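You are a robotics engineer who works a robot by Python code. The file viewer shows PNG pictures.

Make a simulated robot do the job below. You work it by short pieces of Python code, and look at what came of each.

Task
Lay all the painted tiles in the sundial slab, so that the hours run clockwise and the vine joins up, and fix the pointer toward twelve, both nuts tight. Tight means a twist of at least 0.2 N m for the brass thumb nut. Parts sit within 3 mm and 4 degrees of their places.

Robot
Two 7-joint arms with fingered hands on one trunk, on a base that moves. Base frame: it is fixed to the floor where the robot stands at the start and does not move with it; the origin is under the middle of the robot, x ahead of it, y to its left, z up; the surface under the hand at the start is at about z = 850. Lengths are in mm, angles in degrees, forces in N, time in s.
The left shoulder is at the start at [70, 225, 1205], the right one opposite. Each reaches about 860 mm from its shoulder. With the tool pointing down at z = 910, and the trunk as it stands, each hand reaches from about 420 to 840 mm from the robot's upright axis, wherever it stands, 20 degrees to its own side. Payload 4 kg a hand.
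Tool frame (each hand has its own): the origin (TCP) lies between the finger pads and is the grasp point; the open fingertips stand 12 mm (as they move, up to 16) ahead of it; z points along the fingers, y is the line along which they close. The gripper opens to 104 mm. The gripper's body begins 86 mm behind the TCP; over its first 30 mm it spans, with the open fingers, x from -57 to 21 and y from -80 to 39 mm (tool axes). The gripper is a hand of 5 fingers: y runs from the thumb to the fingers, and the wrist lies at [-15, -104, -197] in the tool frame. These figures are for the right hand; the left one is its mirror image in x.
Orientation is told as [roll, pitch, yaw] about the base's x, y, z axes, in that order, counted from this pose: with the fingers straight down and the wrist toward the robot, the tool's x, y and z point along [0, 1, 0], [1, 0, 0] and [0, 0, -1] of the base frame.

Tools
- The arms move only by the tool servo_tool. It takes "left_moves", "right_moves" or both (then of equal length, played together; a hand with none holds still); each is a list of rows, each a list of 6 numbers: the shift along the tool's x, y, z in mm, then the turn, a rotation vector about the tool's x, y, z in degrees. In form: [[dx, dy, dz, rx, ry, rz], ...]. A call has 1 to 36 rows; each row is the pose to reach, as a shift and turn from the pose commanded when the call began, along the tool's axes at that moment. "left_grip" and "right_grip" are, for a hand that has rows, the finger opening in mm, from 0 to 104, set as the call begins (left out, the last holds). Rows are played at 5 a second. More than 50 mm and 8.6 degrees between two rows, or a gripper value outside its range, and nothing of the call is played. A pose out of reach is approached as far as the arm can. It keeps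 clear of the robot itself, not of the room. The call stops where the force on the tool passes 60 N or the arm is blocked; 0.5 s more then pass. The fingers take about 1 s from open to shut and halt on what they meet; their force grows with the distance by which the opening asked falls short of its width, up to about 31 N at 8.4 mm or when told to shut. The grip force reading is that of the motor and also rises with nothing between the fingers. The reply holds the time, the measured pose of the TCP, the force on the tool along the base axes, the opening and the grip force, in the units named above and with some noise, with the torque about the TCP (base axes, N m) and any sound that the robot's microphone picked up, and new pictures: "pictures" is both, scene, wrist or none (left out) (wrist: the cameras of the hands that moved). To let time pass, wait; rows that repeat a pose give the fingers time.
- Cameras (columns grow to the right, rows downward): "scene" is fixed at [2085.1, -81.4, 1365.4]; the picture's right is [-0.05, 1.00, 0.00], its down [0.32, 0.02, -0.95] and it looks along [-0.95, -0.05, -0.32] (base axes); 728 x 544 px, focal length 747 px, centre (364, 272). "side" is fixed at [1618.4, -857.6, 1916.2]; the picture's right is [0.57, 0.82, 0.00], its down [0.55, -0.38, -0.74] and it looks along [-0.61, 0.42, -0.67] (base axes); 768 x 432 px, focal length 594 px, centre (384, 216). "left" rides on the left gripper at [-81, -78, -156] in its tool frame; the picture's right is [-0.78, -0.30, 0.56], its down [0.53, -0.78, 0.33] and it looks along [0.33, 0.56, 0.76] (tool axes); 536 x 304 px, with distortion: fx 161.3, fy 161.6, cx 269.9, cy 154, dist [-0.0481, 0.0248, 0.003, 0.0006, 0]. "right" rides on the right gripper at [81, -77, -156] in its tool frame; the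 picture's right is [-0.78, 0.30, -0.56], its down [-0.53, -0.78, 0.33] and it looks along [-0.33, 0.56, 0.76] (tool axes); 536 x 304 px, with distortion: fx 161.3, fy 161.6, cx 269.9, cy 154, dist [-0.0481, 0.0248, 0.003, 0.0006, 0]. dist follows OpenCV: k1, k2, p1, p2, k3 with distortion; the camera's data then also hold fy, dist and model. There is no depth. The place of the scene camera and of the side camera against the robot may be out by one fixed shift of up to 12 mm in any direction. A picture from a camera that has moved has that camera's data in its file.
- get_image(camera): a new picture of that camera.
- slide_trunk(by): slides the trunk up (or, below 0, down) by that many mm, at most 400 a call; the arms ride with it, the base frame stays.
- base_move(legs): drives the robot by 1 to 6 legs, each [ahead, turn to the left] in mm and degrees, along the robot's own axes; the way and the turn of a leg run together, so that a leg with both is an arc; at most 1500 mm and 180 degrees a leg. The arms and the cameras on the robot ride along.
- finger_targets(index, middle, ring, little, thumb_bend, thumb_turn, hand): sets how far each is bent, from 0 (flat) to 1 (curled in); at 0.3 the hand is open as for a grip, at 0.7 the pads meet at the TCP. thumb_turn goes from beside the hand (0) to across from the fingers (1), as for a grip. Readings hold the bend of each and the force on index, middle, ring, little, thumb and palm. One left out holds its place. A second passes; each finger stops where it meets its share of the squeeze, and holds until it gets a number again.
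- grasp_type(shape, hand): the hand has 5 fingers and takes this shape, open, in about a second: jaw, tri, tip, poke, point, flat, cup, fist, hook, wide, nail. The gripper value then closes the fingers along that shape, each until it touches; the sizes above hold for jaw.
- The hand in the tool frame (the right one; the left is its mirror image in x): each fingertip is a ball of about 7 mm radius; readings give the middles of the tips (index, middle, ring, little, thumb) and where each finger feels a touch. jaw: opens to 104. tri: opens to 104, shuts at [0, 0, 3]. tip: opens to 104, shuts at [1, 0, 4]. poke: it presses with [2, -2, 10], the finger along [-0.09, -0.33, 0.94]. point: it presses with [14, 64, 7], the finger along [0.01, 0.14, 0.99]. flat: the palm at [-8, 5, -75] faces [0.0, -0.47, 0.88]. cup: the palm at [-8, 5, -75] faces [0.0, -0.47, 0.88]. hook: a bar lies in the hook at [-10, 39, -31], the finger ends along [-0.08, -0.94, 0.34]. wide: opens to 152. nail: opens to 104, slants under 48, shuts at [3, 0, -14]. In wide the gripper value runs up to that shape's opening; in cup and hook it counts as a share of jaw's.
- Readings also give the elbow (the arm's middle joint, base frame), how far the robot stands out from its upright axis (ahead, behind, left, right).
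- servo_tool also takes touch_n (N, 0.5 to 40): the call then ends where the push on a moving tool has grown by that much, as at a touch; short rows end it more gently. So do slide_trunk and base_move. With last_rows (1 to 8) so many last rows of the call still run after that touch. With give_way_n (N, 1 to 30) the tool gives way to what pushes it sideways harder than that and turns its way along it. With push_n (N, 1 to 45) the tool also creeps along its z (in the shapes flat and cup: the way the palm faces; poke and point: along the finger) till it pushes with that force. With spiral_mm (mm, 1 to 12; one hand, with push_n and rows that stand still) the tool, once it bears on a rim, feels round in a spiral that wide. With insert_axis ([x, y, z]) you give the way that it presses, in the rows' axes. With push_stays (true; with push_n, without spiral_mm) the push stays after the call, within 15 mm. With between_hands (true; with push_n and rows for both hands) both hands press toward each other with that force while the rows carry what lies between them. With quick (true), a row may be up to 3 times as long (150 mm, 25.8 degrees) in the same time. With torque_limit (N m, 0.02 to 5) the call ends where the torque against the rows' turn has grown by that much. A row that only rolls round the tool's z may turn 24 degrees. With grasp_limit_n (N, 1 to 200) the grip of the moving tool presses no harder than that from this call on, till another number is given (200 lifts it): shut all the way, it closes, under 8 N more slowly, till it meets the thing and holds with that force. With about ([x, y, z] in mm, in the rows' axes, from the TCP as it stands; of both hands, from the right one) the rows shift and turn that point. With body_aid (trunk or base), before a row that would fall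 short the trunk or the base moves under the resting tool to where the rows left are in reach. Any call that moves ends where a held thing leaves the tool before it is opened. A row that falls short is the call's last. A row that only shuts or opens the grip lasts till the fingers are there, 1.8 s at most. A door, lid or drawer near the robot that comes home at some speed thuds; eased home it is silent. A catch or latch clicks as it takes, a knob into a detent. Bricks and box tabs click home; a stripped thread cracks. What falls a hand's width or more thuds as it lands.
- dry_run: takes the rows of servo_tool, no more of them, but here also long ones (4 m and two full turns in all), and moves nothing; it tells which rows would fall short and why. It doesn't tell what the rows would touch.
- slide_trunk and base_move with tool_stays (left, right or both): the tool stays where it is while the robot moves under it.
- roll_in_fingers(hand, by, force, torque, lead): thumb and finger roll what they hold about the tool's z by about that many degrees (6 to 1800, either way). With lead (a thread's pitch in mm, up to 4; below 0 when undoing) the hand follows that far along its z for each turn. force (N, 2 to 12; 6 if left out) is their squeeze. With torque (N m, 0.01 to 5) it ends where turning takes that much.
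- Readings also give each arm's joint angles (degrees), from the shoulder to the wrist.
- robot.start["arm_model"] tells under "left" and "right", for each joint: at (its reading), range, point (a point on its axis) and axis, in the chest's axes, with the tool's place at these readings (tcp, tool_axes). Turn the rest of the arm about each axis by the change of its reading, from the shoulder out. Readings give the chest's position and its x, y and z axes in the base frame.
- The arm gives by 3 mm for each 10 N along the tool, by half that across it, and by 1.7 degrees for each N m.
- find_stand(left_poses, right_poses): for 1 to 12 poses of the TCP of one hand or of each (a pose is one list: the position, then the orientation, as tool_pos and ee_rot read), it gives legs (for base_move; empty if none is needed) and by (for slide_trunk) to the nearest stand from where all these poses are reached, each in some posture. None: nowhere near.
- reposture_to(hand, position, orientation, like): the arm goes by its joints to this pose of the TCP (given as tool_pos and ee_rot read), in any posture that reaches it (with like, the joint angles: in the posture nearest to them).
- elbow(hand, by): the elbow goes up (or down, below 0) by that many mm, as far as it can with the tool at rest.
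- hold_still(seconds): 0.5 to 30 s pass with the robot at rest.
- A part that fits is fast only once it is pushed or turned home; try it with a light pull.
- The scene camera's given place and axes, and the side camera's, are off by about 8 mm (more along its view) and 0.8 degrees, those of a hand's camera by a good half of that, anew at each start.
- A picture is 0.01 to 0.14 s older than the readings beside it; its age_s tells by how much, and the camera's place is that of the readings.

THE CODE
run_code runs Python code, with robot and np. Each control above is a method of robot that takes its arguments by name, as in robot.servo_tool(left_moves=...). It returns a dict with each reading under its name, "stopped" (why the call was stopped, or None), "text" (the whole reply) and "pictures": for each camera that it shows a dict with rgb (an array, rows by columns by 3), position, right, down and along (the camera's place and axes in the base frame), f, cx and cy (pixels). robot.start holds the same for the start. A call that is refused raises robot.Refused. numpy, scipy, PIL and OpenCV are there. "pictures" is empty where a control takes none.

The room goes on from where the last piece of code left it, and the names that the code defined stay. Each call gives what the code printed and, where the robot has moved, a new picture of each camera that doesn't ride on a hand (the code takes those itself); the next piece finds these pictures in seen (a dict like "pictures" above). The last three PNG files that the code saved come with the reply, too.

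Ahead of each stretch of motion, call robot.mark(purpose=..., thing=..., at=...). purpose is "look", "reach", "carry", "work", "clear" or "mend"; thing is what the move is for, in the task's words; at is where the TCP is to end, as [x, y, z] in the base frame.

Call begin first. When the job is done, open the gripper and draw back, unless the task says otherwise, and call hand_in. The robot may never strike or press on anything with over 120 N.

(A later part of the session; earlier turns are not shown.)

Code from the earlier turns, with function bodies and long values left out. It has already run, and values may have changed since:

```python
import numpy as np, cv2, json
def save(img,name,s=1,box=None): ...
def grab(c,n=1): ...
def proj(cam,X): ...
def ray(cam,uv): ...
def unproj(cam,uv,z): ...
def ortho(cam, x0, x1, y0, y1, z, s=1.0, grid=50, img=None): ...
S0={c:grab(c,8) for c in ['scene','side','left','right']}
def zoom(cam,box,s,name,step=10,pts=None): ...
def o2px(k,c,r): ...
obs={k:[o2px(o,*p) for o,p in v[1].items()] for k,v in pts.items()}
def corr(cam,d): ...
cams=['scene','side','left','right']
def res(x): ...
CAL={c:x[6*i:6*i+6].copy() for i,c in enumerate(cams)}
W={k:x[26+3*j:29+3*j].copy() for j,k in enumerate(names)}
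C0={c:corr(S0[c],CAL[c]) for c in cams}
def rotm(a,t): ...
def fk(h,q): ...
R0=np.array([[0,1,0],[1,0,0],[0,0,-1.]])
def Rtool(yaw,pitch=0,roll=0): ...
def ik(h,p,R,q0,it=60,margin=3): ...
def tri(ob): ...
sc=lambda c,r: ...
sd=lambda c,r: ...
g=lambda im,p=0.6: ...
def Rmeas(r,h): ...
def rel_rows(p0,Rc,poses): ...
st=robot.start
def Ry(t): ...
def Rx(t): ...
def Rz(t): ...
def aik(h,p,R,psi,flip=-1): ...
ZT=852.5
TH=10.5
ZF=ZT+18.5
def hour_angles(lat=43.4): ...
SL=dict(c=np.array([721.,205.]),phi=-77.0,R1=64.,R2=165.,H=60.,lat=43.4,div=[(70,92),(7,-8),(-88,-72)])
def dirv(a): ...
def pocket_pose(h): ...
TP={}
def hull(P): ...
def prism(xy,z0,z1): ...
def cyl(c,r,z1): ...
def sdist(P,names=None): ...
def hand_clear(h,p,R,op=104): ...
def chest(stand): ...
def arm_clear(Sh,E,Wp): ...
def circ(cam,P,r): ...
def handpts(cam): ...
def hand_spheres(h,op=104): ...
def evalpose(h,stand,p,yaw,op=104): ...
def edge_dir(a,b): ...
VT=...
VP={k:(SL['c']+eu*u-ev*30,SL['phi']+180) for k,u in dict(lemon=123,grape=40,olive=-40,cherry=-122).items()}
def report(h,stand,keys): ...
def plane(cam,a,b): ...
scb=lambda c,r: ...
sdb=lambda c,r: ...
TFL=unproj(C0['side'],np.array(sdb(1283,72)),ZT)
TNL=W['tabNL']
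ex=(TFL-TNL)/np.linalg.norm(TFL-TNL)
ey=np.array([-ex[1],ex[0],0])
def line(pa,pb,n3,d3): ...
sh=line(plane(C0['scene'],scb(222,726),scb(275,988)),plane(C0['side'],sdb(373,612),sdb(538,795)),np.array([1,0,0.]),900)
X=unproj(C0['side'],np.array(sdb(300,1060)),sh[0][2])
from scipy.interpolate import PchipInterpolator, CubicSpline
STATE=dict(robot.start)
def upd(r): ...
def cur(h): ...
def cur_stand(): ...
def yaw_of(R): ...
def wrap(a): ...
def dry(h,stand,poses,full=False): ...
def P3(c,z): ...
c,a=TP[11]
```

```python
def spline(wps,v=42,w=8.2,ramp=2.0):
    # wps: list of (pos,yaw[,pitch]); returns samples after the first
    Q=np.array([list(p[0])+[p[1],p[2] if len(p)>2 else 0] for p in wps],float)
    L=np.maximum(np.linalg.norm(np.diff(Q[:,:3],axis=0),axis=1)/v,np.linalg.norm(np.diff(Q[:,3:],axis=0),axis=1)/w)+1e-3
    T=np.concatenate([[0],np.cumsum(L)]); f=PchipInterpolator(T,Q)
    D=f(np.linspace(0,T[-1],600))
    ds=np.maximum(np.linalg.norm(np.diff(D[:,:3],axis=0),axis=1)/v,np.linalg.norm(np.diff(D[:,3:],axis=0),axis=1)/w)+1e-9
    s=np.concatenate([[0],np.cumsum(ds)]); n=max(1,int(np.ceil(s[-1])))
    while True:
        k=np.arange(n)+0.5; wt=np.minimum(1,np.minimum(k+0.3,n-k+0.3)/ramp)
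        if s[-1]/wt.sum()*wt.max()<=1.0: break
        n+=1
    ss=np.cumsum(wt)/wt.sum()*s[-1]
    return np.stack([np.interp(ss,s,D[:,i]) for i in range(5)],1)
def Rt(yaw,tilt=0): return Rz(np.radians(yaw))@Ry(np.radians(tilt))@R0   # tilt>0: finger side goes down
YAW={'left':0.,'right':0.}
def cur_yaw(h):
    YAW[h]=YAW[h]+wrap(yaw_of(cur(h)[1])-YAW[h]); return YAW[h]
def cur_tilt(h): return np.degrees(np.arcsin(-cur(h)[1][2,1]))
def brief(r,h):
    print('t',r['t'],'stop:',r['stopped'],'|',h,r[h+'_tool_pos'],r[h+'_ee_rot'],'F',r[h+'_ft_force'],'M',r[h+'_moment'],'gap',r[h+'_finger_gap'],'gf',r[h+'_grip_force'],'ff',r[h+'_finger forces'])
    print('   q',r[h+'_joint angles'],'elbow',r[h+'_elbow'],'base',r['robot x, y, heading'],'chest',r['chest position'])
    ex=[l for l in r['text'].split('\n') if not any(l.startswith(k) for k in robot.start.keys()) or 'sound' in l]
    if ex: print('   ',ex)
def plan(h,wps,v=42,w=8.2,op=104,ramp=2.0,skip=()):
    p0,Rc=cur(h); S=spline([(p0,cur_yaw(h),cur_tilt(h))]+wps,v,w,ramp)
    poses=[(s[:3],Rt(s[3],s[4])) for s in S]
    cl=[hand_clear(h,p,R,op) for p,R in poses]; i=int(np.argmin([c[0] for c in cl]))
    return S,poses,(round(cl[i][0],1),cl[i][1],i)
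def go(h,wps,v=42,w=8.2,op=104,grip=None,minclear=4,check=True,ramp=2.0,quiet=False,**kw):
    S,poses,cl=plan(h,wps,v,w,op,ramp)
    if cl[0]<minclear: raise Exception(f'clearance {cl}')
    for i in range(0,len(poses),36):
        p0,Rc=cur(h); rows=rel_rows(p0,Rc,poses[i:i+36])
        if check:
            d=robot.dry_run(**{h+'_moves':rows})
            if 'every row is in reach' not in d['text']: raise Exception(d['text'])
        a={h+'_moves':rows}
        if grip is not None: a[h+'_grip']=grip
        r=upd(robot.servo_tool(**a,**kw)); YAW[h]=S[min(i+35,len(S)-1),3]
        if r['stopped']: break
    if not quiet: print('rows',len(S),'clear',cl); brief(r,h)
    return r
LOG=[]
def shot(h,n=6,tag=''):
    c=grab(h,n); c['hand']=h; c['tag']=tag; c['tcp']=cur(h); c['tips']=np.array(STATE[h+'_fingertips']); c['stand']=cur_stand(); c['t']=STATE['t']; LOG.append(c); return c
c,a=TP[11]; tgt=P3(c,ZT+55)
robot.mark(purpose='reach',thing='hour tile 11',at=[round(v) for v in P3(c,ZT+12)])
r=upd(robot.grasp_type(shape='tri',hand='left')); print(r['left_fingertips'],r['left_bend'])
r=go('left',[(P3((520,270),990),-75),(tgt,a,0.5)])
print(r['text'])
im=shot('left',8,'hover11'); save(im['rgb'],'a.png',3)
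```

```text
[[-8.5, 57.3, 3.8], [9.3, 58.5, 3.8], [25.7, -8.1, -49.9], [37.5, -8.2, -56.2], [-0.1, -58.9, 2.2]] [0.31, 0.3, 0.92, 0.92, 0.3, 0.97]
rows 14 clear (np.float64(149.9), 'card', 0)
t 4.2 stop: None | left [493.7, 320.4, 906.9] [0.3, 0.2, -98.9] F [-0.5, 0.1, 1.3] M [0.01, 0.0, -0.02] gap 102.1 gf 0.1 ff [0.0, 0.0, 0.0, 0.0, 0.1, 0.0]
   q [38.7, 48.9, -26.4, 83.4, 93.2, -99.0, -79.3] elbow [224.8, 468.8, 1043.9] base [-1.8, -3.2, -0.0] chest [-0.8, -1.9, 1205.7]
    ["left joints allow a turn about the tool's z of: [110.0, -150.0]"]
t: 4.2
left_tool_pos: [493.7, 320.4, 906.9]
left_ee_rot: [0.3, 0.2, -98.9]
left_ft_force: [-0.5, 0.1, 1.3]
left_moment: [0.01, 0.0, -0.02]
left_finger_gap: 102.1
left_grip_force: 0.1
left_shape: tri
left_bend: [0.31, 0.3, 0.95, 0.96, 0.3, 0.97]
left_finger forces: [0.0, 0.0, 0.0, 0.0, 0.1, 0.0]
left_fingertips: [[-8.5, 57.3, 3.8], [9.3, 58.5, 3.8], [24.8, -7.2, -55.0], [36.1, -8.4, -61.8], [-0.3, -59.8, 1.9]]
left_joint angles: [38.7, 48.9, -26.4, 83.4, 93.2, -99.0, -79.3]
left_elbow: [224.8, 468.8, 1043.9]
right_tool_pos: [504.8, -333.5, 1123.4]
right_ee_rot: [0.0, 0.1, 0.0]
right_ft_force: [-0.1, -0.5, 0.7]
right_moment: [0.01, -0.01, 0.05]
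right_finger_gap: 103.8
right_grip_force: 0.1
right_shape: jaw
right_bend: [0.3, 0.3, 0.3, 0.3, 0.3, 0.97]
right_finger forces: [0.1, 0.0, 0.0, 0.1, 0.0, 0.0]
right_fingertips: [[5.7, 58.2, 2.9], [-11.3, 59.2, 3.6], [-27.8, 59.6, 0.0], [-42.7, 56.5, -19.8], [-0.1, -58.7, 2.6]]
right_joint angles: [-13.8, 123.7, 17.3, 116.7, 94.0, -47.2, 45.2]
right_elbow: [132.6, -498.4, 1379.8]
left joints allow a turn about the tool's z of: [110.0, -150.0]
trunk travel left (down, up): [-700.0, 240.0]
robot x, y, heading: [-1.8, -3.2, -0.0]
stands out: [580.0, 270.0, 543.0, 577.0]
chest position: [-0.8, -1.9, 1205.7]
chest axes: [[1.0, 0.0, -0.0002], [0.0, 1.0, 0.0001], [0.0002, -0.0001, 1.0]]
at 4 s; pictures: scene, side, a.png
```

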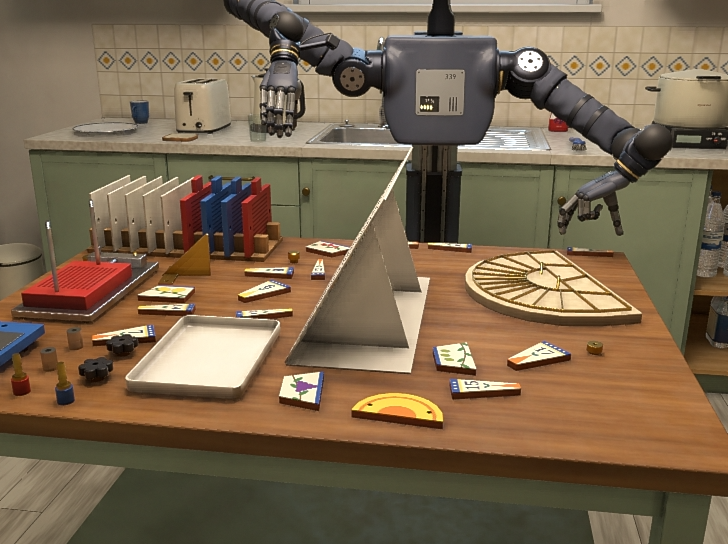

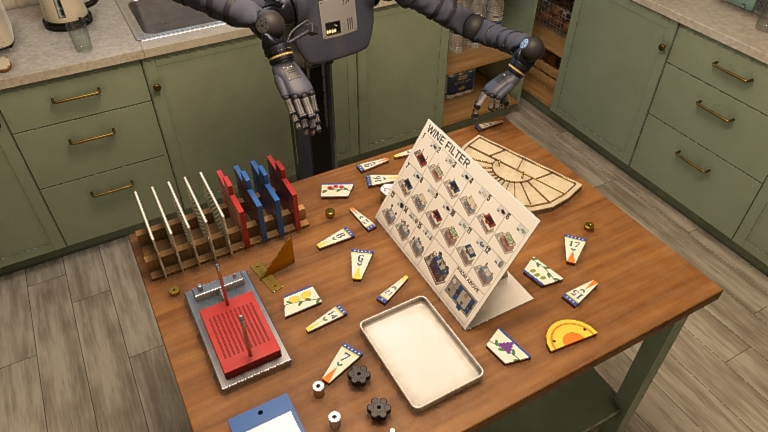

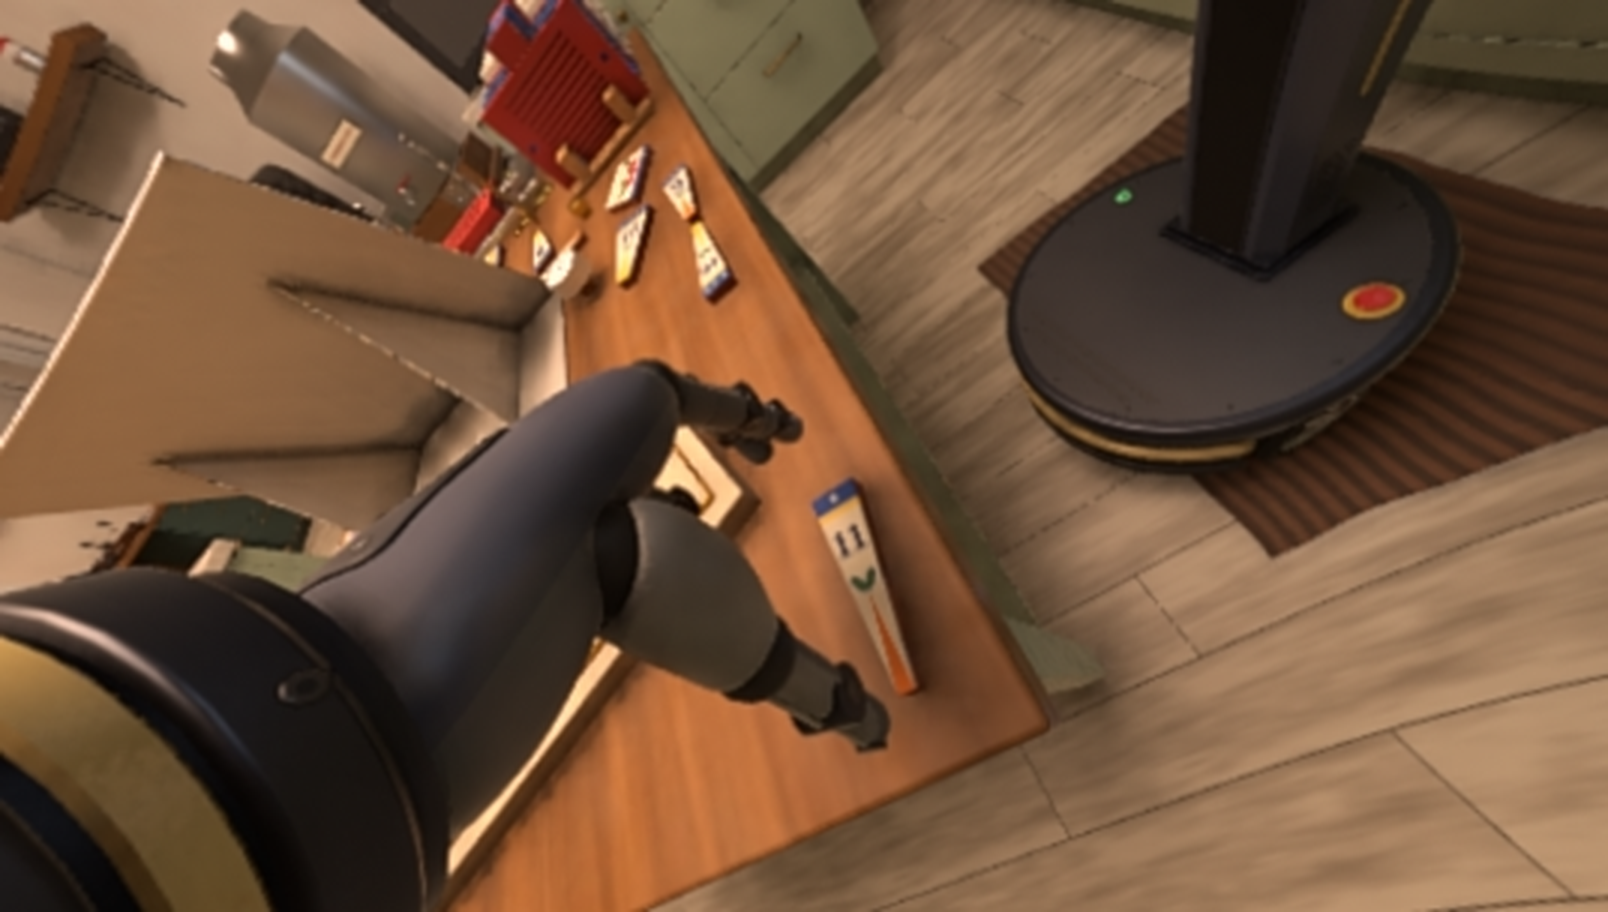

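```python
from scipy.ndimage import map_coordinates, gaussian_filter
GAP=2.0
def hour_poly(h,d=None):
    d=GAP if d is None else d
    A=hour_angles(SL['lat']); al=np.radians(A[h-5]-A[h-6])/2
    r1=SL['R1']*np.cos(al)+d; r2=SL['R2']*np.cos(al)-d; m=(r1+r2)/2; w=lambda r:r*np.tan(al)-d/np.cos(al)
    # local frame: x outward, y to the left; counter-clockwise
    return np.array([[r1-m,-w(r1)],[r2-m,-w(r2)],[r2-m,w(r2)],[r1-m,w(r1)]])
def place2(poly,c,a): return np.asarray(poly)@Rz(np.radians(a))[:2,:2].T+np.asarray(c)[:2]
def z3(P,z): return np.concatenate([P,np.full((len(P),1),z)],1)
def loop(P,n=8):
    P=np.asarray(P); Q=np.roll(P,-1,0); t=np.linspace(0,1,n,endpoint=False)[None,:,None]
    return np.concatenate([(P[:,None]+(Q-P)[:,None]*t).reshape(-1,P.shape[1]),P[:1]])
def cc(im): return corr(im,CAL[im['hand']])
def ballpts(im,cam):
    p,R=im['tcp']; return [circ(cam,p+R@t,7) for t in im['tips'][[0,1,4]]]
im=LOG[-1]; cam=cc(im); c,a=TP[11]
poly=place2(hour_poly(11),c,a)
a1=zoom(g(cam['rgb'],0.7),(220,105,340,260),7,None); a2=zoom(g(cam['rgb'],0.7),(220,105,340,260),7,None,pts=[proj(cam,loop(z3(poly,ZT+TH))),proj(cam,loop(z3(poly,ZT)))]+ballpts(im,cam))
save(np.concatenate([a1,a2],1),'a.png')
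p,R=im['tcp']; print(R.T@(im['position']-p),R.T@im['right'],R.T@im['down'],R.T@im['along'])
p,R=np.array(st['left_tool_pos']),Rmeas(st,'left'); i0=S0['left']; print(R.T@(i0['position']-p),R.T@i0['right'],R.T@i0['down'],R.T@i0['along'])
```

```text
[ -81.69056604  -77.50252808 -154.86025817] [-0.77843629 -0.29332431  0.55505904] [ 0.53175608 -0.7778638   0.33470612] [0.33365643 0.55577886 0.76152205]
[ -80.39309257  -78.54090312 -154.74054803] [-0.77614863 -0.2993534   0.55504621] [ 0.53717189 -0.77476262  0.33343805] [0.33019865 0.55697947 0.76217747]
at 4 s; pictures: a.png
```

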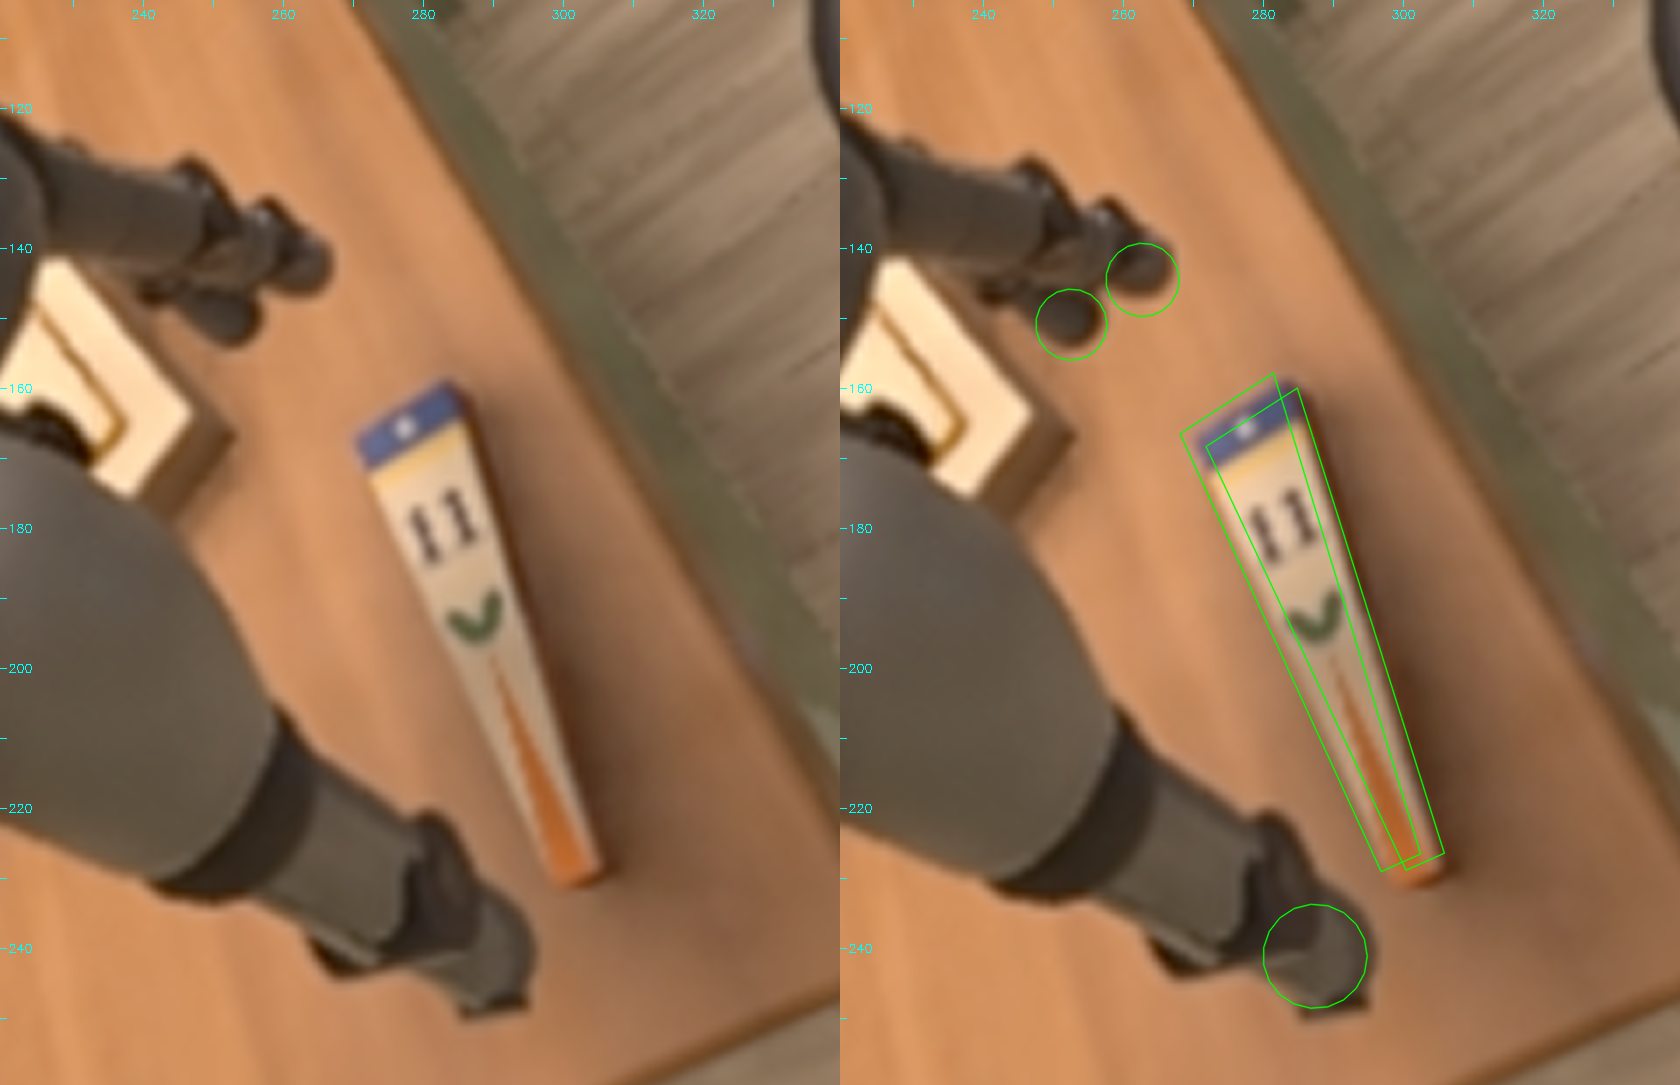

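```python
src=r'''
def hand_mask(im,cam,grow=1.5):
    H,Wd=im['rgb'].shape[:2]; m=np.zeros((H,Wd),np.uint8)
    if 'hand' not in im: return m
    p,R=im['tcp']; sg=-1 if im['hand']=='left' else 1; T=im['tips']
    def cap(a,b,ra,rb):
        for t in np.linspace(0,1,12):
            P=p+R@(np.array(a)*(1-t)+np.array(b)*t); r=ra*(1-t)+rb*t
            d=P-cam['position']; L=np.linalg.norm(d); d/=L; e1=np.cross(d,[0.3,0.5,0.8]); e1/=np.linalg.norm(e1); e2=np.cross(d,e1)
            an=np.linspace(0,2*np.pi,14)[:,None]; uv=proj(cam,P+(e1*np.cos(an)+e2*np.sin(an))*(r+grow))
            if np.abs(uv).max()<3000: cv2.fillConvexPoly(m,np.round(uv*8).astype(np.int32),1,8,3)
    for i,x in enumerate([12,-10,-29,-47]):
        mcp=np.array([sg*x,30,-82.]); t=T[i]
        if t[2]<-35 : cap(t,mcp,9,14); continue
        v=t-mcp; n=np.array([0,v[2],-v[1]]); n*=-1 if n[1]<0 else 1; n/=np.linalg.norm(n); b=np.sqrt(max(100**2-v@v,25))/2
        pip=mcp+v*0.48+n*b*0.9; dip=mcp+v*0.8+n*b*0.55
        cap(t,dip,7,9.5); cap(dip,pip,9.5,11); cap(pip,mcp,11,13)
    t=T[4]; b=np.array([sg*5,-48,-95.]); v=t-b; k=b+v*0.55+np.array([sg*3,-6,0]); k2=b+v*0.8+np.array([0,-3,0])
    cap(t,k2,8,10); cap(k2,k,10,12); cap(k,b,14,20)
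    for x in (2,-36): cap([sg*x,25,-86],[sg*x,-55,-130],16,24)
    cap([sg*-15,-60,-140],[sg*-15,-104,-197],36,42)
    return m
def prism_mask(m,cam,P3d,grow=1):
    uv=proj(cam,P3d)
    if np.abs(uv).max()>3000: return
    t=np.zeros_like(m); cv2.fillConvexPoly(t,cv2.convexHull(np.round(uv*8).astype(np.int32)),1,8,3)
    if grow: t=cv2.dilate(t,np.ones((2*grow+1,2*grow+1),np.uint8))
    m|=t
def samp(img,uv): 
    u=uv.astype(np.float32); return cv2.remap(img,u[...,0].reshape(len(u),-1),u[...,1].reshape(len(u),-1),cv2.INTER_CUBIC,borderMode=cv2.BORDER_REPLICATE).reshape(uv.shape[:-1]+(3,))
def chunks(cam,A,B,mask,chunk,end,half):
    a,b=proj(cam,A),proj(cam,B)
    if min(a.min(),b.min())<-3000: return
    L=np.linalg.norm(b-a)
    if L<2*end+2 or L>1500: return
    n=max(1,int((L-2*end)/chunk)); e=end/L; ts=np.linspace(e,1-e,n+1); H,Wd=mask.shape
    for i in range(n):
        t=np.linspace(ts[i],ts[i+1],7); uv=proj(cam,A+(B-A)*t[:,None]); d=uv[-1]-uv[0]; d/=np.linalg.norm(d); nr=np.array([-d[1],d[0]])
        q=np.round(uv[:,None]+nr*np.array([-half,0,half])[None,:,None]).astype(int)
        if q[...,0].min()<2 or q[...,1].min()<2 or q[...,0].max()>Wd-3 or q[...,1].max()>H-3: continue
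        if mask[q[...,1],q[...,0]].any(): continue
        yield t[3],uv,nr
def m_step(cam,img,A,B,mask,rng=2.0,chunk=6,end=2.0,minc=25,inside=None,pol=0):
    out=[]; s=np.arange(-rng-1.5,rng+1.51,0.125)
    for t,uv,nr in chunks(cam,A,B,mask,chunk,end,1.5):
        if inside is not None and (proj(cam,inside)-uv[3])@nr>0: nr=-nr   # normal points outward
        pr=samp(img,uv[:,None]+nr*s[None,:,None]).mean(0)
        D=pr[20:]-pr[:-20]; sc_=s[10:-10]; gm=np.linalg.norm(D,axis=1)
        if pol: gm=gm*(np.sign(-D[:,2]-0.5*D[:,1])==pol)
        i=int(np.argmax(gm*np.exp(-0.5*(sc_/(rng*1.2))**2)))
        if gm[i]<minc: continue
        for it in range(2):
            d=D[i]/np.linalg.norm(D[i]); f=pr@d; gr=np.gradient(f); j=i+10
            w=np.clip(gr[j-8:j+9],0,None)**2; off=(w@s[j-8:j+9])/max(w.sum(),1e-9); i=int(np.clip(round((off-sc_[0])/0.125),0,len(sc_)-1))
        if abs(off)>rng: continue
        out.append((t,uv[3]+nr*off,nr,min(1,gm[i]/80)))
    return out
def m_ridge(cam,img,A,B,mask,wpx,rng=2.0,chunk=7,end=3.0,minc=25):
    out=[]; hw=wpx/2+1.3; s=np.arange(-rng-hw,rng+hw+0.01,0.125); k=int(round(hw/0.125))
    for t,uv,nr in chunks(cam,A,B,mask,chunk,end,hw):
        pr=samp(img,uv[:,None]+nr*s[None,:,None]).mean(0)[:,2]
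        sm=gaussian_filter(pr,max(wpx,1)/0.125/3.5); dep=np.minimum(pr[2*k:],pr[:-2*k])-sm[k:-k]; sc_=s[k:-k]
        i=int(np.argmax(dep*np.exp(-0.5*(sc_/(rng*1.5))**2)))
        if dep[i]<minc: continue
        j=i+k; lo=sm[j]; 
        def cross(sgn):
            top=pr[j+sgn*k]; seg=pr[j::sgn][:k+1]; th=(top+seg.min())/2
            idx=np.where(seg<th)[0]
            if len(idx)==0 or idx[-1]>=k: return None
            a=idx[-1]; return s[j]+sgn*0.125*(a+(th-seg[a])/(seg[a+1]-seg[a]+1e-9))
        a,b=cross(-1),cross(1)
        if a is None or b is None: continue
        off=(a+b)/2
        if abs(off)>rng or b-a>wpx*1.5+1.5: continue
        out.append((t,uv[3]+nr*off,nr,min(1,dep[i]/70),b-a))
    return out
def slab_local(S):
    A=np.radians(hour_angles(S['lat'])); e=np.stack([-np.sin(A),np.cos(A)],1); R1,R2,H=S['R1'],S['R2'],S['H']; segs=[]
    for i in range(1,12): segs.append((e[i]*R1,e[i]*R2))
    for i in range(12): segs.append((e[i]*R2,e[i+1]*R2))
    for i in range(12): segs.append((e[i]*R1,e[i+1]*R1))
    xi=[R2,S['d0i'],R1,S['d1i'],-R1,S['d2i'],-R2]; xo=[R2,S['d0o'],S['d1o'],S['d2o'],-R2]
    for i in range(6): segs.append(((xi[i],0),(xi[i+1],0)))
    for i in range(4): segs.append(((xo[i],-H),(xo[i+1],-H)))
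    segs+=[((R2,0),(R2,-H)),((-R2,0),(-R2,-H))]+[((S[f'd{i}i'],0),(S[f'd{i}o'],-H)) for i in range(3)]
    out=np.concatenate([[[S['R3'],-S['H3']]],e*S['R3'],[[-S['R3'],-S['H3']]]])
    return np.array(segs,float),out
def s2w(S,uv,z):
    uv=np.asarray(uv,float); P=np.array([S['cx'],S['cy']])+uv[...,:1]*dirv(S['phi']+90)+uv[...,1:2]*dirv(S['phi'])
    return np.concatenate([P,np.zeros(P.shape[:-1]+(1,))+z],-1)
def slab_edges(S):
    segs,out=slab_local(S); o=np.stack([out,np.roll(out,-1,0)],1)
    return np.concatenate([s2w(S,segs,S['zf']+S['hs']/2),s2w(S,o,S['zf'])]),len(segs)
def strip_w(cam,S,A,B):
    M=(A+B)/2; d=(B-A)/np.linalg.norm(B-A); n=np.cross(d,[0,0,1.]); uv=proj(cam,np.array([M,M+d,M+n*S['ws'],M+[0,0,S['hs']]])); t=uv[1]-uv[0]; t/=np.linalg.norm(t); nr=np.array([-t[1],t[0]])
    return abs((uv[2]-uv[0])@nr)+abs((uv[3]-uv[0])@nr)
def slab_meas(cam,S,mask,rng=2.0,outline=True):
    E,ns=slab_edges(S); M=[]; img=cam['rgbf']; ctr=s2w(S,[0,40],S['zf'])
    for i,(A,B) in enumerate(E):
        if i<ns:
            w=strip_w(cam,S,A,B)
            if not w<12: continue
            M+=[(i,)+m[:4] for m in m_ridge(cam,img,A,B,mask,w,rng,end=2+w/2)]
        elif outline: M+=[(i,)+m[:3]+(m[3]*0.5,) for m in m_step(cam,img,A,B,mask,rng,inside=ctr,pol=1,chunk=9)]
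    return pack(M)
def pack(M):
    if not M: return None
    return dict(i=np.array([m[0] for m in M]),t=np.array([m[1] for m in M]),uv=np.array([m[2] for m in M]),n=np.array([m[3] for m in M]),w=np.array([m[4] for m in M]))
def eres(cam,E,M):
    X=E[M['i'],0]+(E[M['i'],1]-E[M['i'],0])*M['t'][:,None]; return ((proj(cam,X)-M['uv'])*M['n']).sum(1)*M['w']
def poly_edges(P): return np.stack([P,np.roll(P,-1,0)],1)
def poly_meas(cam,P,mask,rng=2.0,chunk=6,minc=25):
    M=[]; ctr=P.mean(0)
    for i,(A,B) in enumerate(poly_edges(P)): M+=[(i,)+m for m in m_step(cam,cam['rgbf'],A,B,mask,rng,chunk,end=1.5,inside=ctr,minc=minc)]
    return pack(M)
def mpts(M): return [] if M is None else [u[None] for u in M['uv']]
'''
exec(src); open('lib1.py','w').write(src)
SB=dict(cx=721.,cy=205.,phi=-77.,zf=ZF,hs=5.5,ws=2.,R1=64.,R2=165.,H=60.,lat=43.4,d0i=70.,d0o=92.,d1i=7.,d1o=-8.,d2i=-88.,d2o=-72.,R3=179.,H3=72.)
for c in ['left','right']:
    S0[c].update(hand=c,tcp=(np.array(st[c+'_tool_pos']),Rmeas(st,c)),tips=np.array(st[c+'_fingertips']),tag='start',stand=(0,0,0,1205.5))
cam=cc(S0['left']); mk=hand_mask(S0['left'],cam)
E,ns=slab_edges(SB)
a1=zoom(np.where(mk[...,None]>0,cam['rgb']//2+np.array([0,0,100],np.uint8),cam['rgb']),(220,110,360,270),6,None,pts=[proj(cam,e) for e in E])
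im=LOG[-1]; cam=cc(im); mk=hand_mask(im,cam)
a2=zoom(np.where(mk[...,None]>0,cam['rgb']//2+np.array([0,0,100],np.uint8),cam['rgb']),(190,110,330,270),6,None,pts=[proj(cam,e) for e in E])
save(np.concatenate([a1,a2],1),'a.png')
```

```text
at 4 s; pictures: a.png
```

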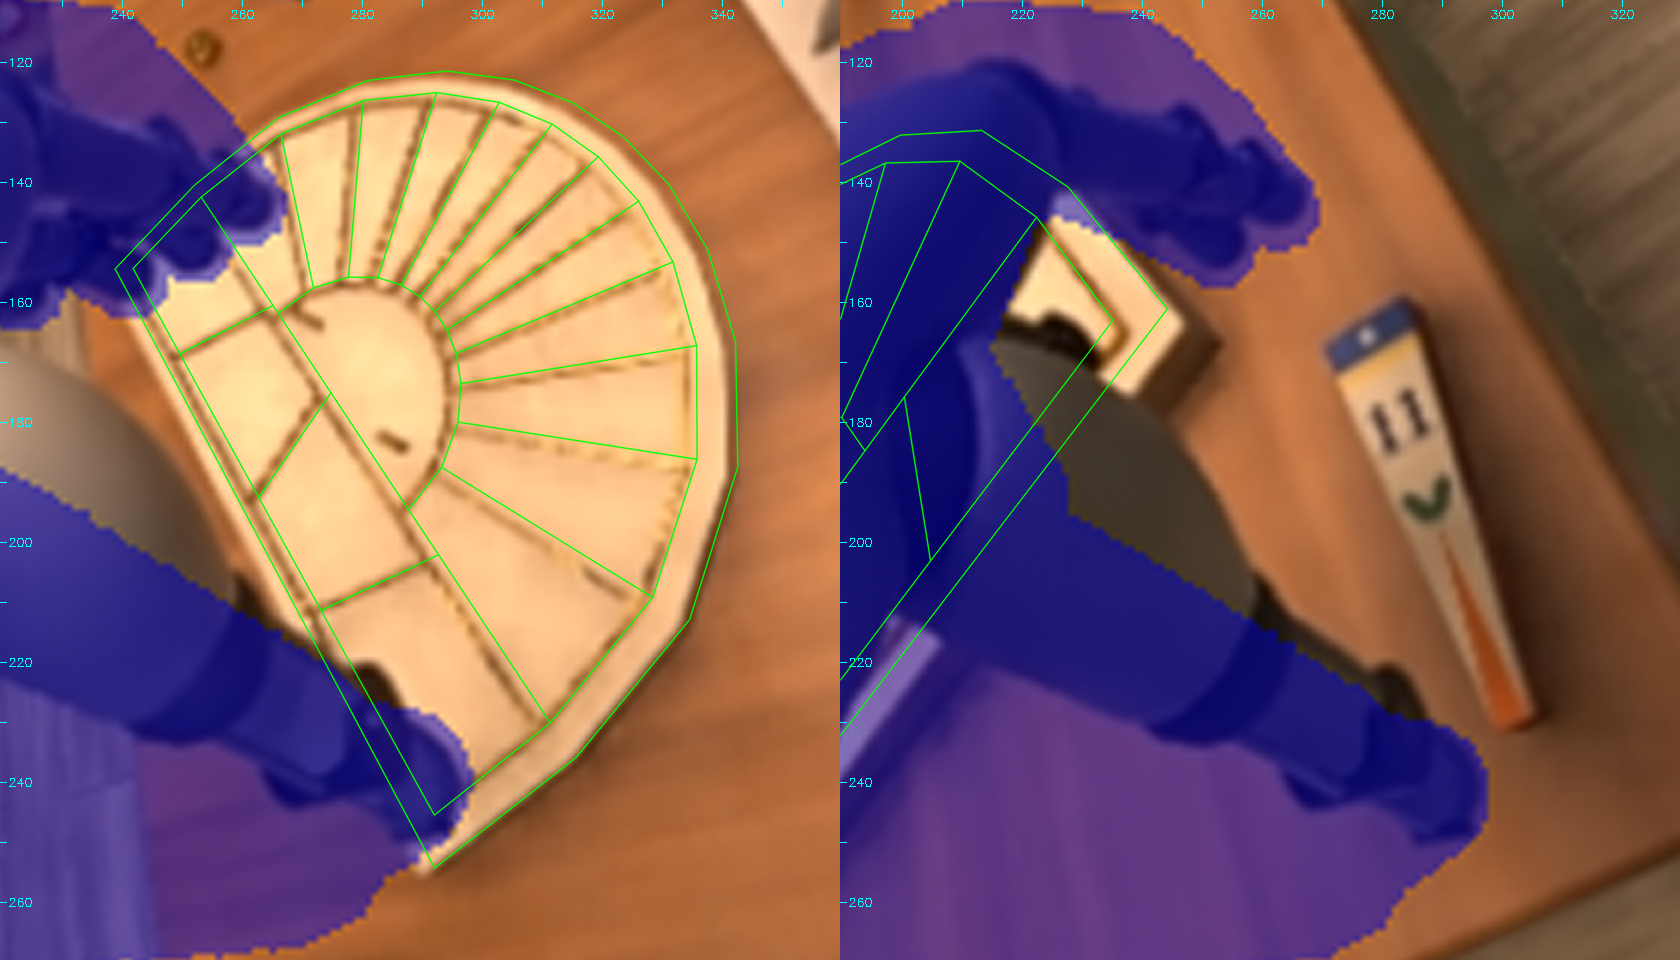

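```python
src=open('lib1.py').read().replace("b=np.array([sg*5,-48,-95.])","b=np.array([sg*9,-30,-88.])").replace("k=b+v*0.55+np.array([sg*3,-6,0]); k2=b+v*0.8+np.array([0,-3,0])","k=b+v*0.55+np.array([sg*1,-2,0]); k2=b+v*0.8+np.array([0,-2,0])").replace("cap(t,k2,8,10); cap(k2,k,10,12); cap(k,b,14,20)","cap(t,k2,8,11); cap(k2,k,11,12); cap(k,b,13,19)").replace("100**2","94**2")
exec(src); open('lib1.py','w').write(src)
src2=r'''
VINES=['lemon','grape','olive','cherry']
def inset(P,d):
    P=np.asarray(P,float); Q=np.roll(P,-1,0); t=Q-P; t/=np.linalg.norm(t,axis=1,keepdims=True); n=np.stack([-t[:,1],t[:,0]],1); n0=np.roll(n,1,0)
    return P+d*(n+n0)/(1+(n*n0).sum(1))[:,None]
def pocket(G,k):
    # returns local polygon (ccw; x outward), centre in slab uv, direction offset from phi
    if k in VINES:
        i=VINES.index(k); xi=[G['R2'],G['d0i'],G['d1i'],G['d2i'],-G['R2']]; xo=[G['R2'],G['d0o'],G['d1o'],G['d2o'],-G['R2']]
        u0=(xi[i]+xi[i+1]+xo[i]+xo[i+1])/4; h=G['H']/2
        return np.array([[-h,u0-xi[i]],[h,u0-xo[i]],[h,u0-xo[i+1]],[-h,u0-xi[i+1]]]),np.array([u0,-h]),180.
    A=np.radians(hour_angles(G['lat']))
    if k=='sun':
        return np.stack([np.cos(A),np.sin(A)],1)*G['R1']-[G['R1']/2,0],np.array([0,G['R1']/2]),0.
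    al=(A[k-5]-A[k-6])/2; am=(A[k-5]+A[k-6])/2; r1=G['R1']*np.cos(al); r2=G['R2']*np.cos(al); m=(r1+r2)/2; t=np.tan(al)
    return np.array([[r1-m,-r1*t],[r2-m,-r2*t],[r2-m,r2*t],[r1-m,r1*t]]),m*np.array([-np.sin(am),np.cos(am)]),-np.degrees(am)
def tpoly(G,k): return inset(pocket(G,k)[0],G['gap'])
def ppose(G,k):
    _,uv,a=pocket(G,k); return s2w(G,uv,0)[:2],G['phi']+a
def obj_edges(G,o):
    if o=='slab': return slab_edges(G)[0]
    kind,k=o
    if kind=='table': return poly_edges(z3(place2(tpoly(G,k),(G[f'x{k}'],G[f'y{k}']),G[f'a{k}']),G['zt']+G['th']))
    if kind=='laid': return poly_edges(z3(place2(tpoly(G,k),(G[f'lx{k}'],G[f'ly{k}']),G[f'la{k}']),G['zf']+G['th']))
CK=['dx','dy','dz','rx','ry','rz']
def gcam(G,im):
    c=corr(im,np.array([G[im['cam']+k] for k in CK]))
    if im.get('pid'): c=corr(c,np.array([G.get(im['pid']+k,0) for k in CK]))
    s=im.get('sid')
    if s and s+'x' in G:
        R=Rz(np.radians(G[s+'h'])); o=np.array([im['stand'][0],im['stand'][1],0])
        c['position']=R@(c['position']-o)+o+[G[s+'x'],G[s+'y'],0]
        for k in ('right','down','along'): c[k]=R@c[k]
    return c
def solve(G,free,resf,prior=None,it=8,delta=1.0,cov=False):
    G=dict(G); prior=prior or {}
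    def full(G):
        r=resf(G); pr=np.array([(G[k]-m)/s for k,(m,s) in prior.items() if k in free]); return r,pr
    for _ in range(it):
        r,pr=full(G); f0=np.concatenate([r,pr]); J=np.zeros((len(f0),len(free)))
        for j,k in enumerate(free):
            G[k]+=1e-3; J[:,j]=(np.concatenate(full(G))-f0)/1e-3; G[k]-=1e-3
        for inner in range(4):
            rr=f0 if inner==0 else f0+J@dx
            w=np.ones(len(f0)); w[:len(r)]=1/(1+(rr[:len(r)]/(2*delta))**2)
            Hh=J.T@(J*w[:,None])+1e-6*np.eye(len(free)); dx=-np.linalg.solve(Hh,J.T@(w*f0))
        for j,k in enumerate(free): G[k]+=dx[j]
        if np.abs(dx).max()<0.01: break
    if cov: return G,dict(zip(free,np.sqrt(np.diag(np.linalg.inv(Hh)))))
    return G
def measure(G,im,o,mask,rng):
    cam=gcam(G,im)
    if o=='slab': return slab_meas(cam,G,mask,rng)
    return poly_meas(cam,obj_edges(G,o)[:,0],mask,rng)
def ores(G,cam,o,M,E=None):
    r=eres(cam,obj_edges(G,o) if E is None else E,M)
    if o!='slab': r=r+G.get('bias',0)*M['w']
    return r
'''
exec(src2); open('lib2.py','w').write(src2)
G=dict(SB); G.update(zt=ZT,th=TH,gap=2.0,bias=0.0)
for c in cams:
    S0[c]['cam']=c
    for k,v in zip(CK,CAL[c]): G[c+k]=v
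for k,(c,a) in {**TP,**VT}.items(): G[f'x{k}'],G[f'y{k}'],G[f'a{k}']=c[0],c[1],a
LOG[0]['cam']='left'
CARD=np.array([[672,-35,852],[652,-225,852],[1089,-75,852],[1069,-266,852],[667,-72,1120],[1084,-110,1120]],float)
def base_mask(G,im):
    cam=gcam(G,im); m=hand_mask(im,cam)
    if im['cam'] in ('side','scene','right') and im.get('tag','start')=='start': prism_mask(m,cam,CARD)
    return m
vis={'scene':['slab']+[('table',k) for k in [6,8,11,13,14,15,17,10,'lemon','olive','grape']],'side':['slab']+[('table',k) for k in [6,7,8,9,11,12,13,14,15,17]+VINES],
     'left':['slab']+[('table',k) for k in [10,11,16,13,17,15,'olive',9]],'right':['slab']+[('table',k) for k in [9,16,13,8,6,12,7,'cherry']]}
IMS=[(S0[c],vis[c]) for c in cams]+[(LOG[0],['slab']+[('table',k) for k in [11,10,9,16,'cherry']])]
for im,_ in IMS: im['mask']=base_mask(G,im)
# single-object pre-fits, then joint
G['cx'],G['cy']=718.,209.
PTS={k:obs[k] for k in ['cardNL','cardFL','cardNR','cardFR','tabNL','cardTN','ptrTip','ptrBase','nutA']}
PTS={k:[(S0[c],np.array(uv,float)) for c,uv in v] for k,v in PTS.items()}
PTS['tabNL'].append((LOG[0],np.array([1050/3-.33,722/3-.33]))); PTS['cardTN'].append((LOG[0],np.array([161/3-.33,153/3-.33])))
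for k in PTS:
    for j,v in zip('xyz',W[k]): G[k+j]=v
TIPS=[(LOG[0],0,np.array([220+298/7-.43,105+266/7-.43])),(LOG[0],1,np.array([220+230/7-.43,105+316/7-.43]))]
def joint(G,rng,freeextra=(),it=3,drop=()):
    OB=[(im,[(o,measure(G,im,o,im['mask'],rng)) for o in os_]) for im,os_ in IMS]
    def resf(G):
        out=[]; C={}; EE={}
        for im,L in OB:
            cam=C[id(im)]=gcam(G,im)
            for o,M in L:
                if M is not None:
                    if o not in EE: EE[o]=obj_edges(G,o)
                    out.append(ores(G,cam,o,M,EE[o])/0.3)
        for k,L in PTS.items():
            for im,uv in L: out.append((proj(C[id(im)],np.array([G[k+j] for j in 'xyz']))-uv)/0.6)
        out.append([(G['tabNLz']-G['zt'])/0.5])
        for im,i,uv in TIPS: p,R=im['tcp']; out.append((proj(C[id(im)],p+R@im['tips'][i])-uv)/0.7)
        return np.concatenate(out)
    objs={o for im,L in OB for o,M in L if o!='slab' and M is not None}
    free=[c+k for c in cams for k in CK]+list(SB)+['zt','gap','bias']+[('' if o[0]=='table' else 'l')+j+str(o[1]) for o in objs for j in 'xya']+[k+j for k in PTS for j in 'xyz']+list(freeextra)
    free=[k for k in free if k not in ('ws','hs')+tuple(drop)]
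    prior={c+k:(0,s) for c in cams for k,s in zip(CK,[12,12,14,.6,.6,.6] if c in('scene','side') else [3,3,3.5,.35,.35,.35])}
    prior.update({k:(G[k],10) for k in free if k not in prior}); prior.update(PRI)
    G,sd_=solve(G,free,resf,prior,it=it,cov=True); r=resf(G); print('n',len(r),'med',np.median(np.abs(r)).round(2))
    return G,sd_,OB
PRI={'zt':(851,3),'bias':(0,0.3)}
for rng in [3,2,1.5]: G,sd_,OB=joint(G,rng)
def show(keys): print({k:(round(float(G[k]),2),round(float(sd_.get(k,0)),2)) for k in keys})
show(list(SB)+['zt','gap','bias']); show([c+k for c in cams for k in CK]); show([j+str(k) for k in [11,10,9,16,'cherry'] for j in 'xya'])
def overlay(im,box,s,objs,OBl=None,gam=0.8):
    cam=gcam(G,im); pts=[proj(cam,np.linspace(e[0],e[1],5)) for o in objs for e in obj_edges(G,o)]
    pts=[p for p in pts if np.abs(p).max()<3000]
    return zoom(g(cam['rgb'],gam),box,s,None,pts=pts)
save(np.concatenate([overlay(S0['left'],(220,110,360,270),6,['slab']),overlay(LOG[0],(190,110,330,270),6,['slab',('table',11)])],1),'a.png')
```

```text
n 1005 med 0.31
n 984 med 0.26
n 971 med 0.27
{'cx': (719.42, 0.41), 'cy': (211.96, 0.44), 'phi': (-77.21, 0.14), 'zf': (869.73, 0.96), 'hs': (5.5, 0.0), 'ws': (2.0, 0.0), 'R1': (63.97, 0.25), 'R2': (164.99, 0.31), 'H': (54.35, 0.22), 'lat': (43.08, 0.12), 'd0i': (69.97, 0.68), 'd0o': (89.76, 0.68), 'd1i': (10.06, 0.8), 'd1o': (-6.57, 0.75), 'd2i': (-88.23, 0.72), 'd2o': (-71.96, 0.77), 'R3': (179.49, 0.38), 'H3': (73.14, 0.53), 'zt': (850.74, 0.95), 'gap': (2.16, 0.07), 'bias': (0.27, 0.03)}
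{'scenedx': (-9.06, 3.44), 'scenedy': (6.11, 1.23), 'scenedz': (2.35, 2.71), 'scenerx': (-0.61, 0.03), 'scenery': (0.02, 0.13), 'scenerz': (-0.07, 0.04), 'sidedx': (-3.58, 3.79), 'sidedy': (7.38, 1.97), 'sidedz': (-7.32, 3.08), 'siderx': (-0.36, 0.06), 'sidery': (-0.04, 0.11), 'siderz': (-0.44, 0.09), 'leftdx': (1.13, 0.62), 'leftdy': (0.35, 0.7), 'leftdz': (6.06, 1.02), 'leftrx': (-0.07, 0.09), 'leftry': (0.12, 0.07), 'leftrz': (-0.24, 0.1), 'rightdx': (-3.92, 1.43), 'rightdy': (-0.04, 1.13), 'rightdz': (-1.5, 1.29), 'rightrx': (-0.36, 0.1), 'rightry': (0.29, 0.11), 'rightrz': (-0.16, 0.11)}
{'x11': (494.29, 0.41), 'y11': (322.75, 0.49), 'a11': (-99.28, 0.24), 'x10': (472.4, 0.65), 'y10': (15.51, 0.77), 'a10': (81.5, 0.24), 'x9': (459.98, 0.86), 'y9': (-101.16, 0.9), 'a9': (-95.89, 0.2), 'x16': (536.93, 0.86), 'y16': (-117.2, 0.85), 'a16': (-115.46, 0.21), 'xcherry': (504.91, 1.15), 'ycherry': (-256.86, 1.14), 'acherry': (147.45, 0.47)}
at 4 s; pictures: a.png
```

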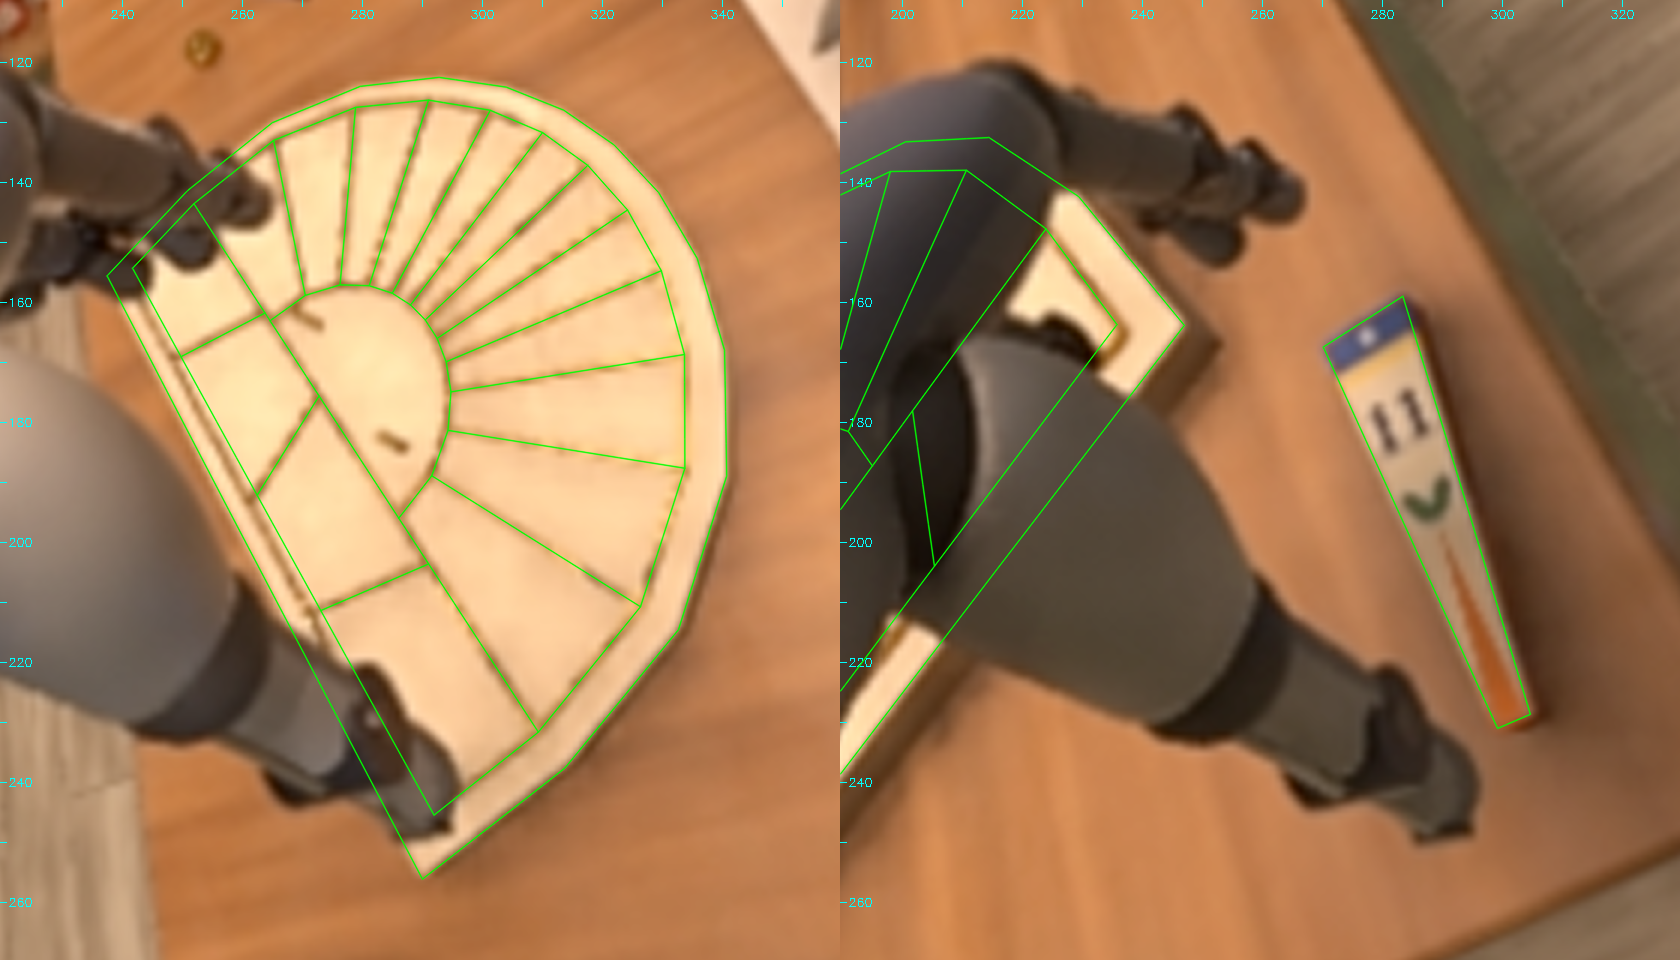

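```python
def orthov(im,box,z,s,objs,gam=0.8,meas=None,extra=()):
    cam=gcam(G,im); x0,x1,y0,y1=box; o=ortho(cam,x0,x1,y0,y1,z,s,grid=0,img=g(cam['rgb'],gam)); o=np.ascontiguousarray(o)
    def topx(uv):
        P=unproj(cam,uv,z); return np.stack([(y1-P[...,1])*s-0.5,(x1-P[...,0])*s-0.5],-1)
    L=[e for ob in objs for e in obj_edges(G,ob)]+list(extra)
    for e in L:
        uv=proj(cam,np.array(e))
        if np.abs(uv).max()>3000: continue
        cv2.polylines(o,[np.round(topx(uv)*16).astype(np.int32)],False,(0,255,0),1,cv2.LINE_AA,4)
    for M in (meas or []):
        if M is not None:
            for q in topx(M['uv']): cv2.circle(o,tuple(np.round(q*16).astype(int)),24,(255,0,255),-1,cv2.LINE_AA,4)
    return o
def hcat(L):
    H=max(a.shape[0] for a in L); return np.concatenate([np.pad(a,((0,H-a.shape[0]),(0,4),(0,0))) for a in L],1)
def vcat(L):
    H=max(a.shape[1] for a in L); return np.concatenate([np.pad(a,((0,4),(0,H-a.shape[1]),(0,0))) for a in L],0)
G['H']=60.; G['d1i']=7.;G['d0o']=92.
for rng in [1.5,1.2]: G,sd_,OB=joint(G,rng,drop=('H',))
G,sd_,OB=joint(G,1.2)
show(list(SB)+['zt','gap','bias']); show([c+k for c in ['left'] for k in CK]); show([j+str(k) for k in [11] for j in 'xya'])
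def tv(im,k,s=4,r=62,gam=0.8):
    Ms=[M for i,L in OB if i is im for o,M in L if o==('table',k)]
    return orthov(im,(G[f'x{k}']-r,G[f'x{k}']+r,G[f'y{k}']-r,G[f'y{k}']+r),G['zt']+G['th'],s,[('table',k)],gam,Ms)
save(vcat([hcat([tv(LOG[0],11),tv(S0['left'],10),tv(S0['right'],9)]),hcat([tv(S0['right'],'cherry'),tv(S0['side'],'lemon'),tv(S0['side'],'olive')])]),'a.png')
```

```text
n 981 med 0.3
n 979 med 0.3
n 976 med 0.29
{'cx': (719.49, 0.38), 'cy': (211.76, 0.44), 'phi': (-77.18, 0.14), 'zf': (869.56, 0.96), 'hs': (5.5, 0.0), 'ws': (2.0, 0.0), 'R1': (64.11, 0.25), 'R2': (165.16, 0.3), 'H': (59.29, 0.28), 'lat': (43.11, 0.12), 'd0i': (68.6, 0.67), 'd0o': (90.52, 0.65), 'd1i': (11.05, 0.71), 'd1o': (-7.28, 0.67), 'd2i': (-88.87, 0.66), 'd2o': (-70.94, 0.7), 'R3': (179.71, 0.37), 'H3': (73.45, 0.52), 'zt': (850.69, 0.95), 'gap': (2.05, 0.07), 'bias': (0.2, 0.03)}
{'leftdx': (1.31, 0.62), 'leftdy': (0.33, 0.71), 'leftdz': (5.49, 1.01), 'leftrx': (-0.05, 0.08), 'leftry': (0.11, 0.07), 'leftrz': (-0.27, 0.1)}
{'x11': (494.11, 0.4), 'y11': (322.89, 0.47), 'a11': (-99.26, 0.24)}
at 4 s; pictures: a.png
```

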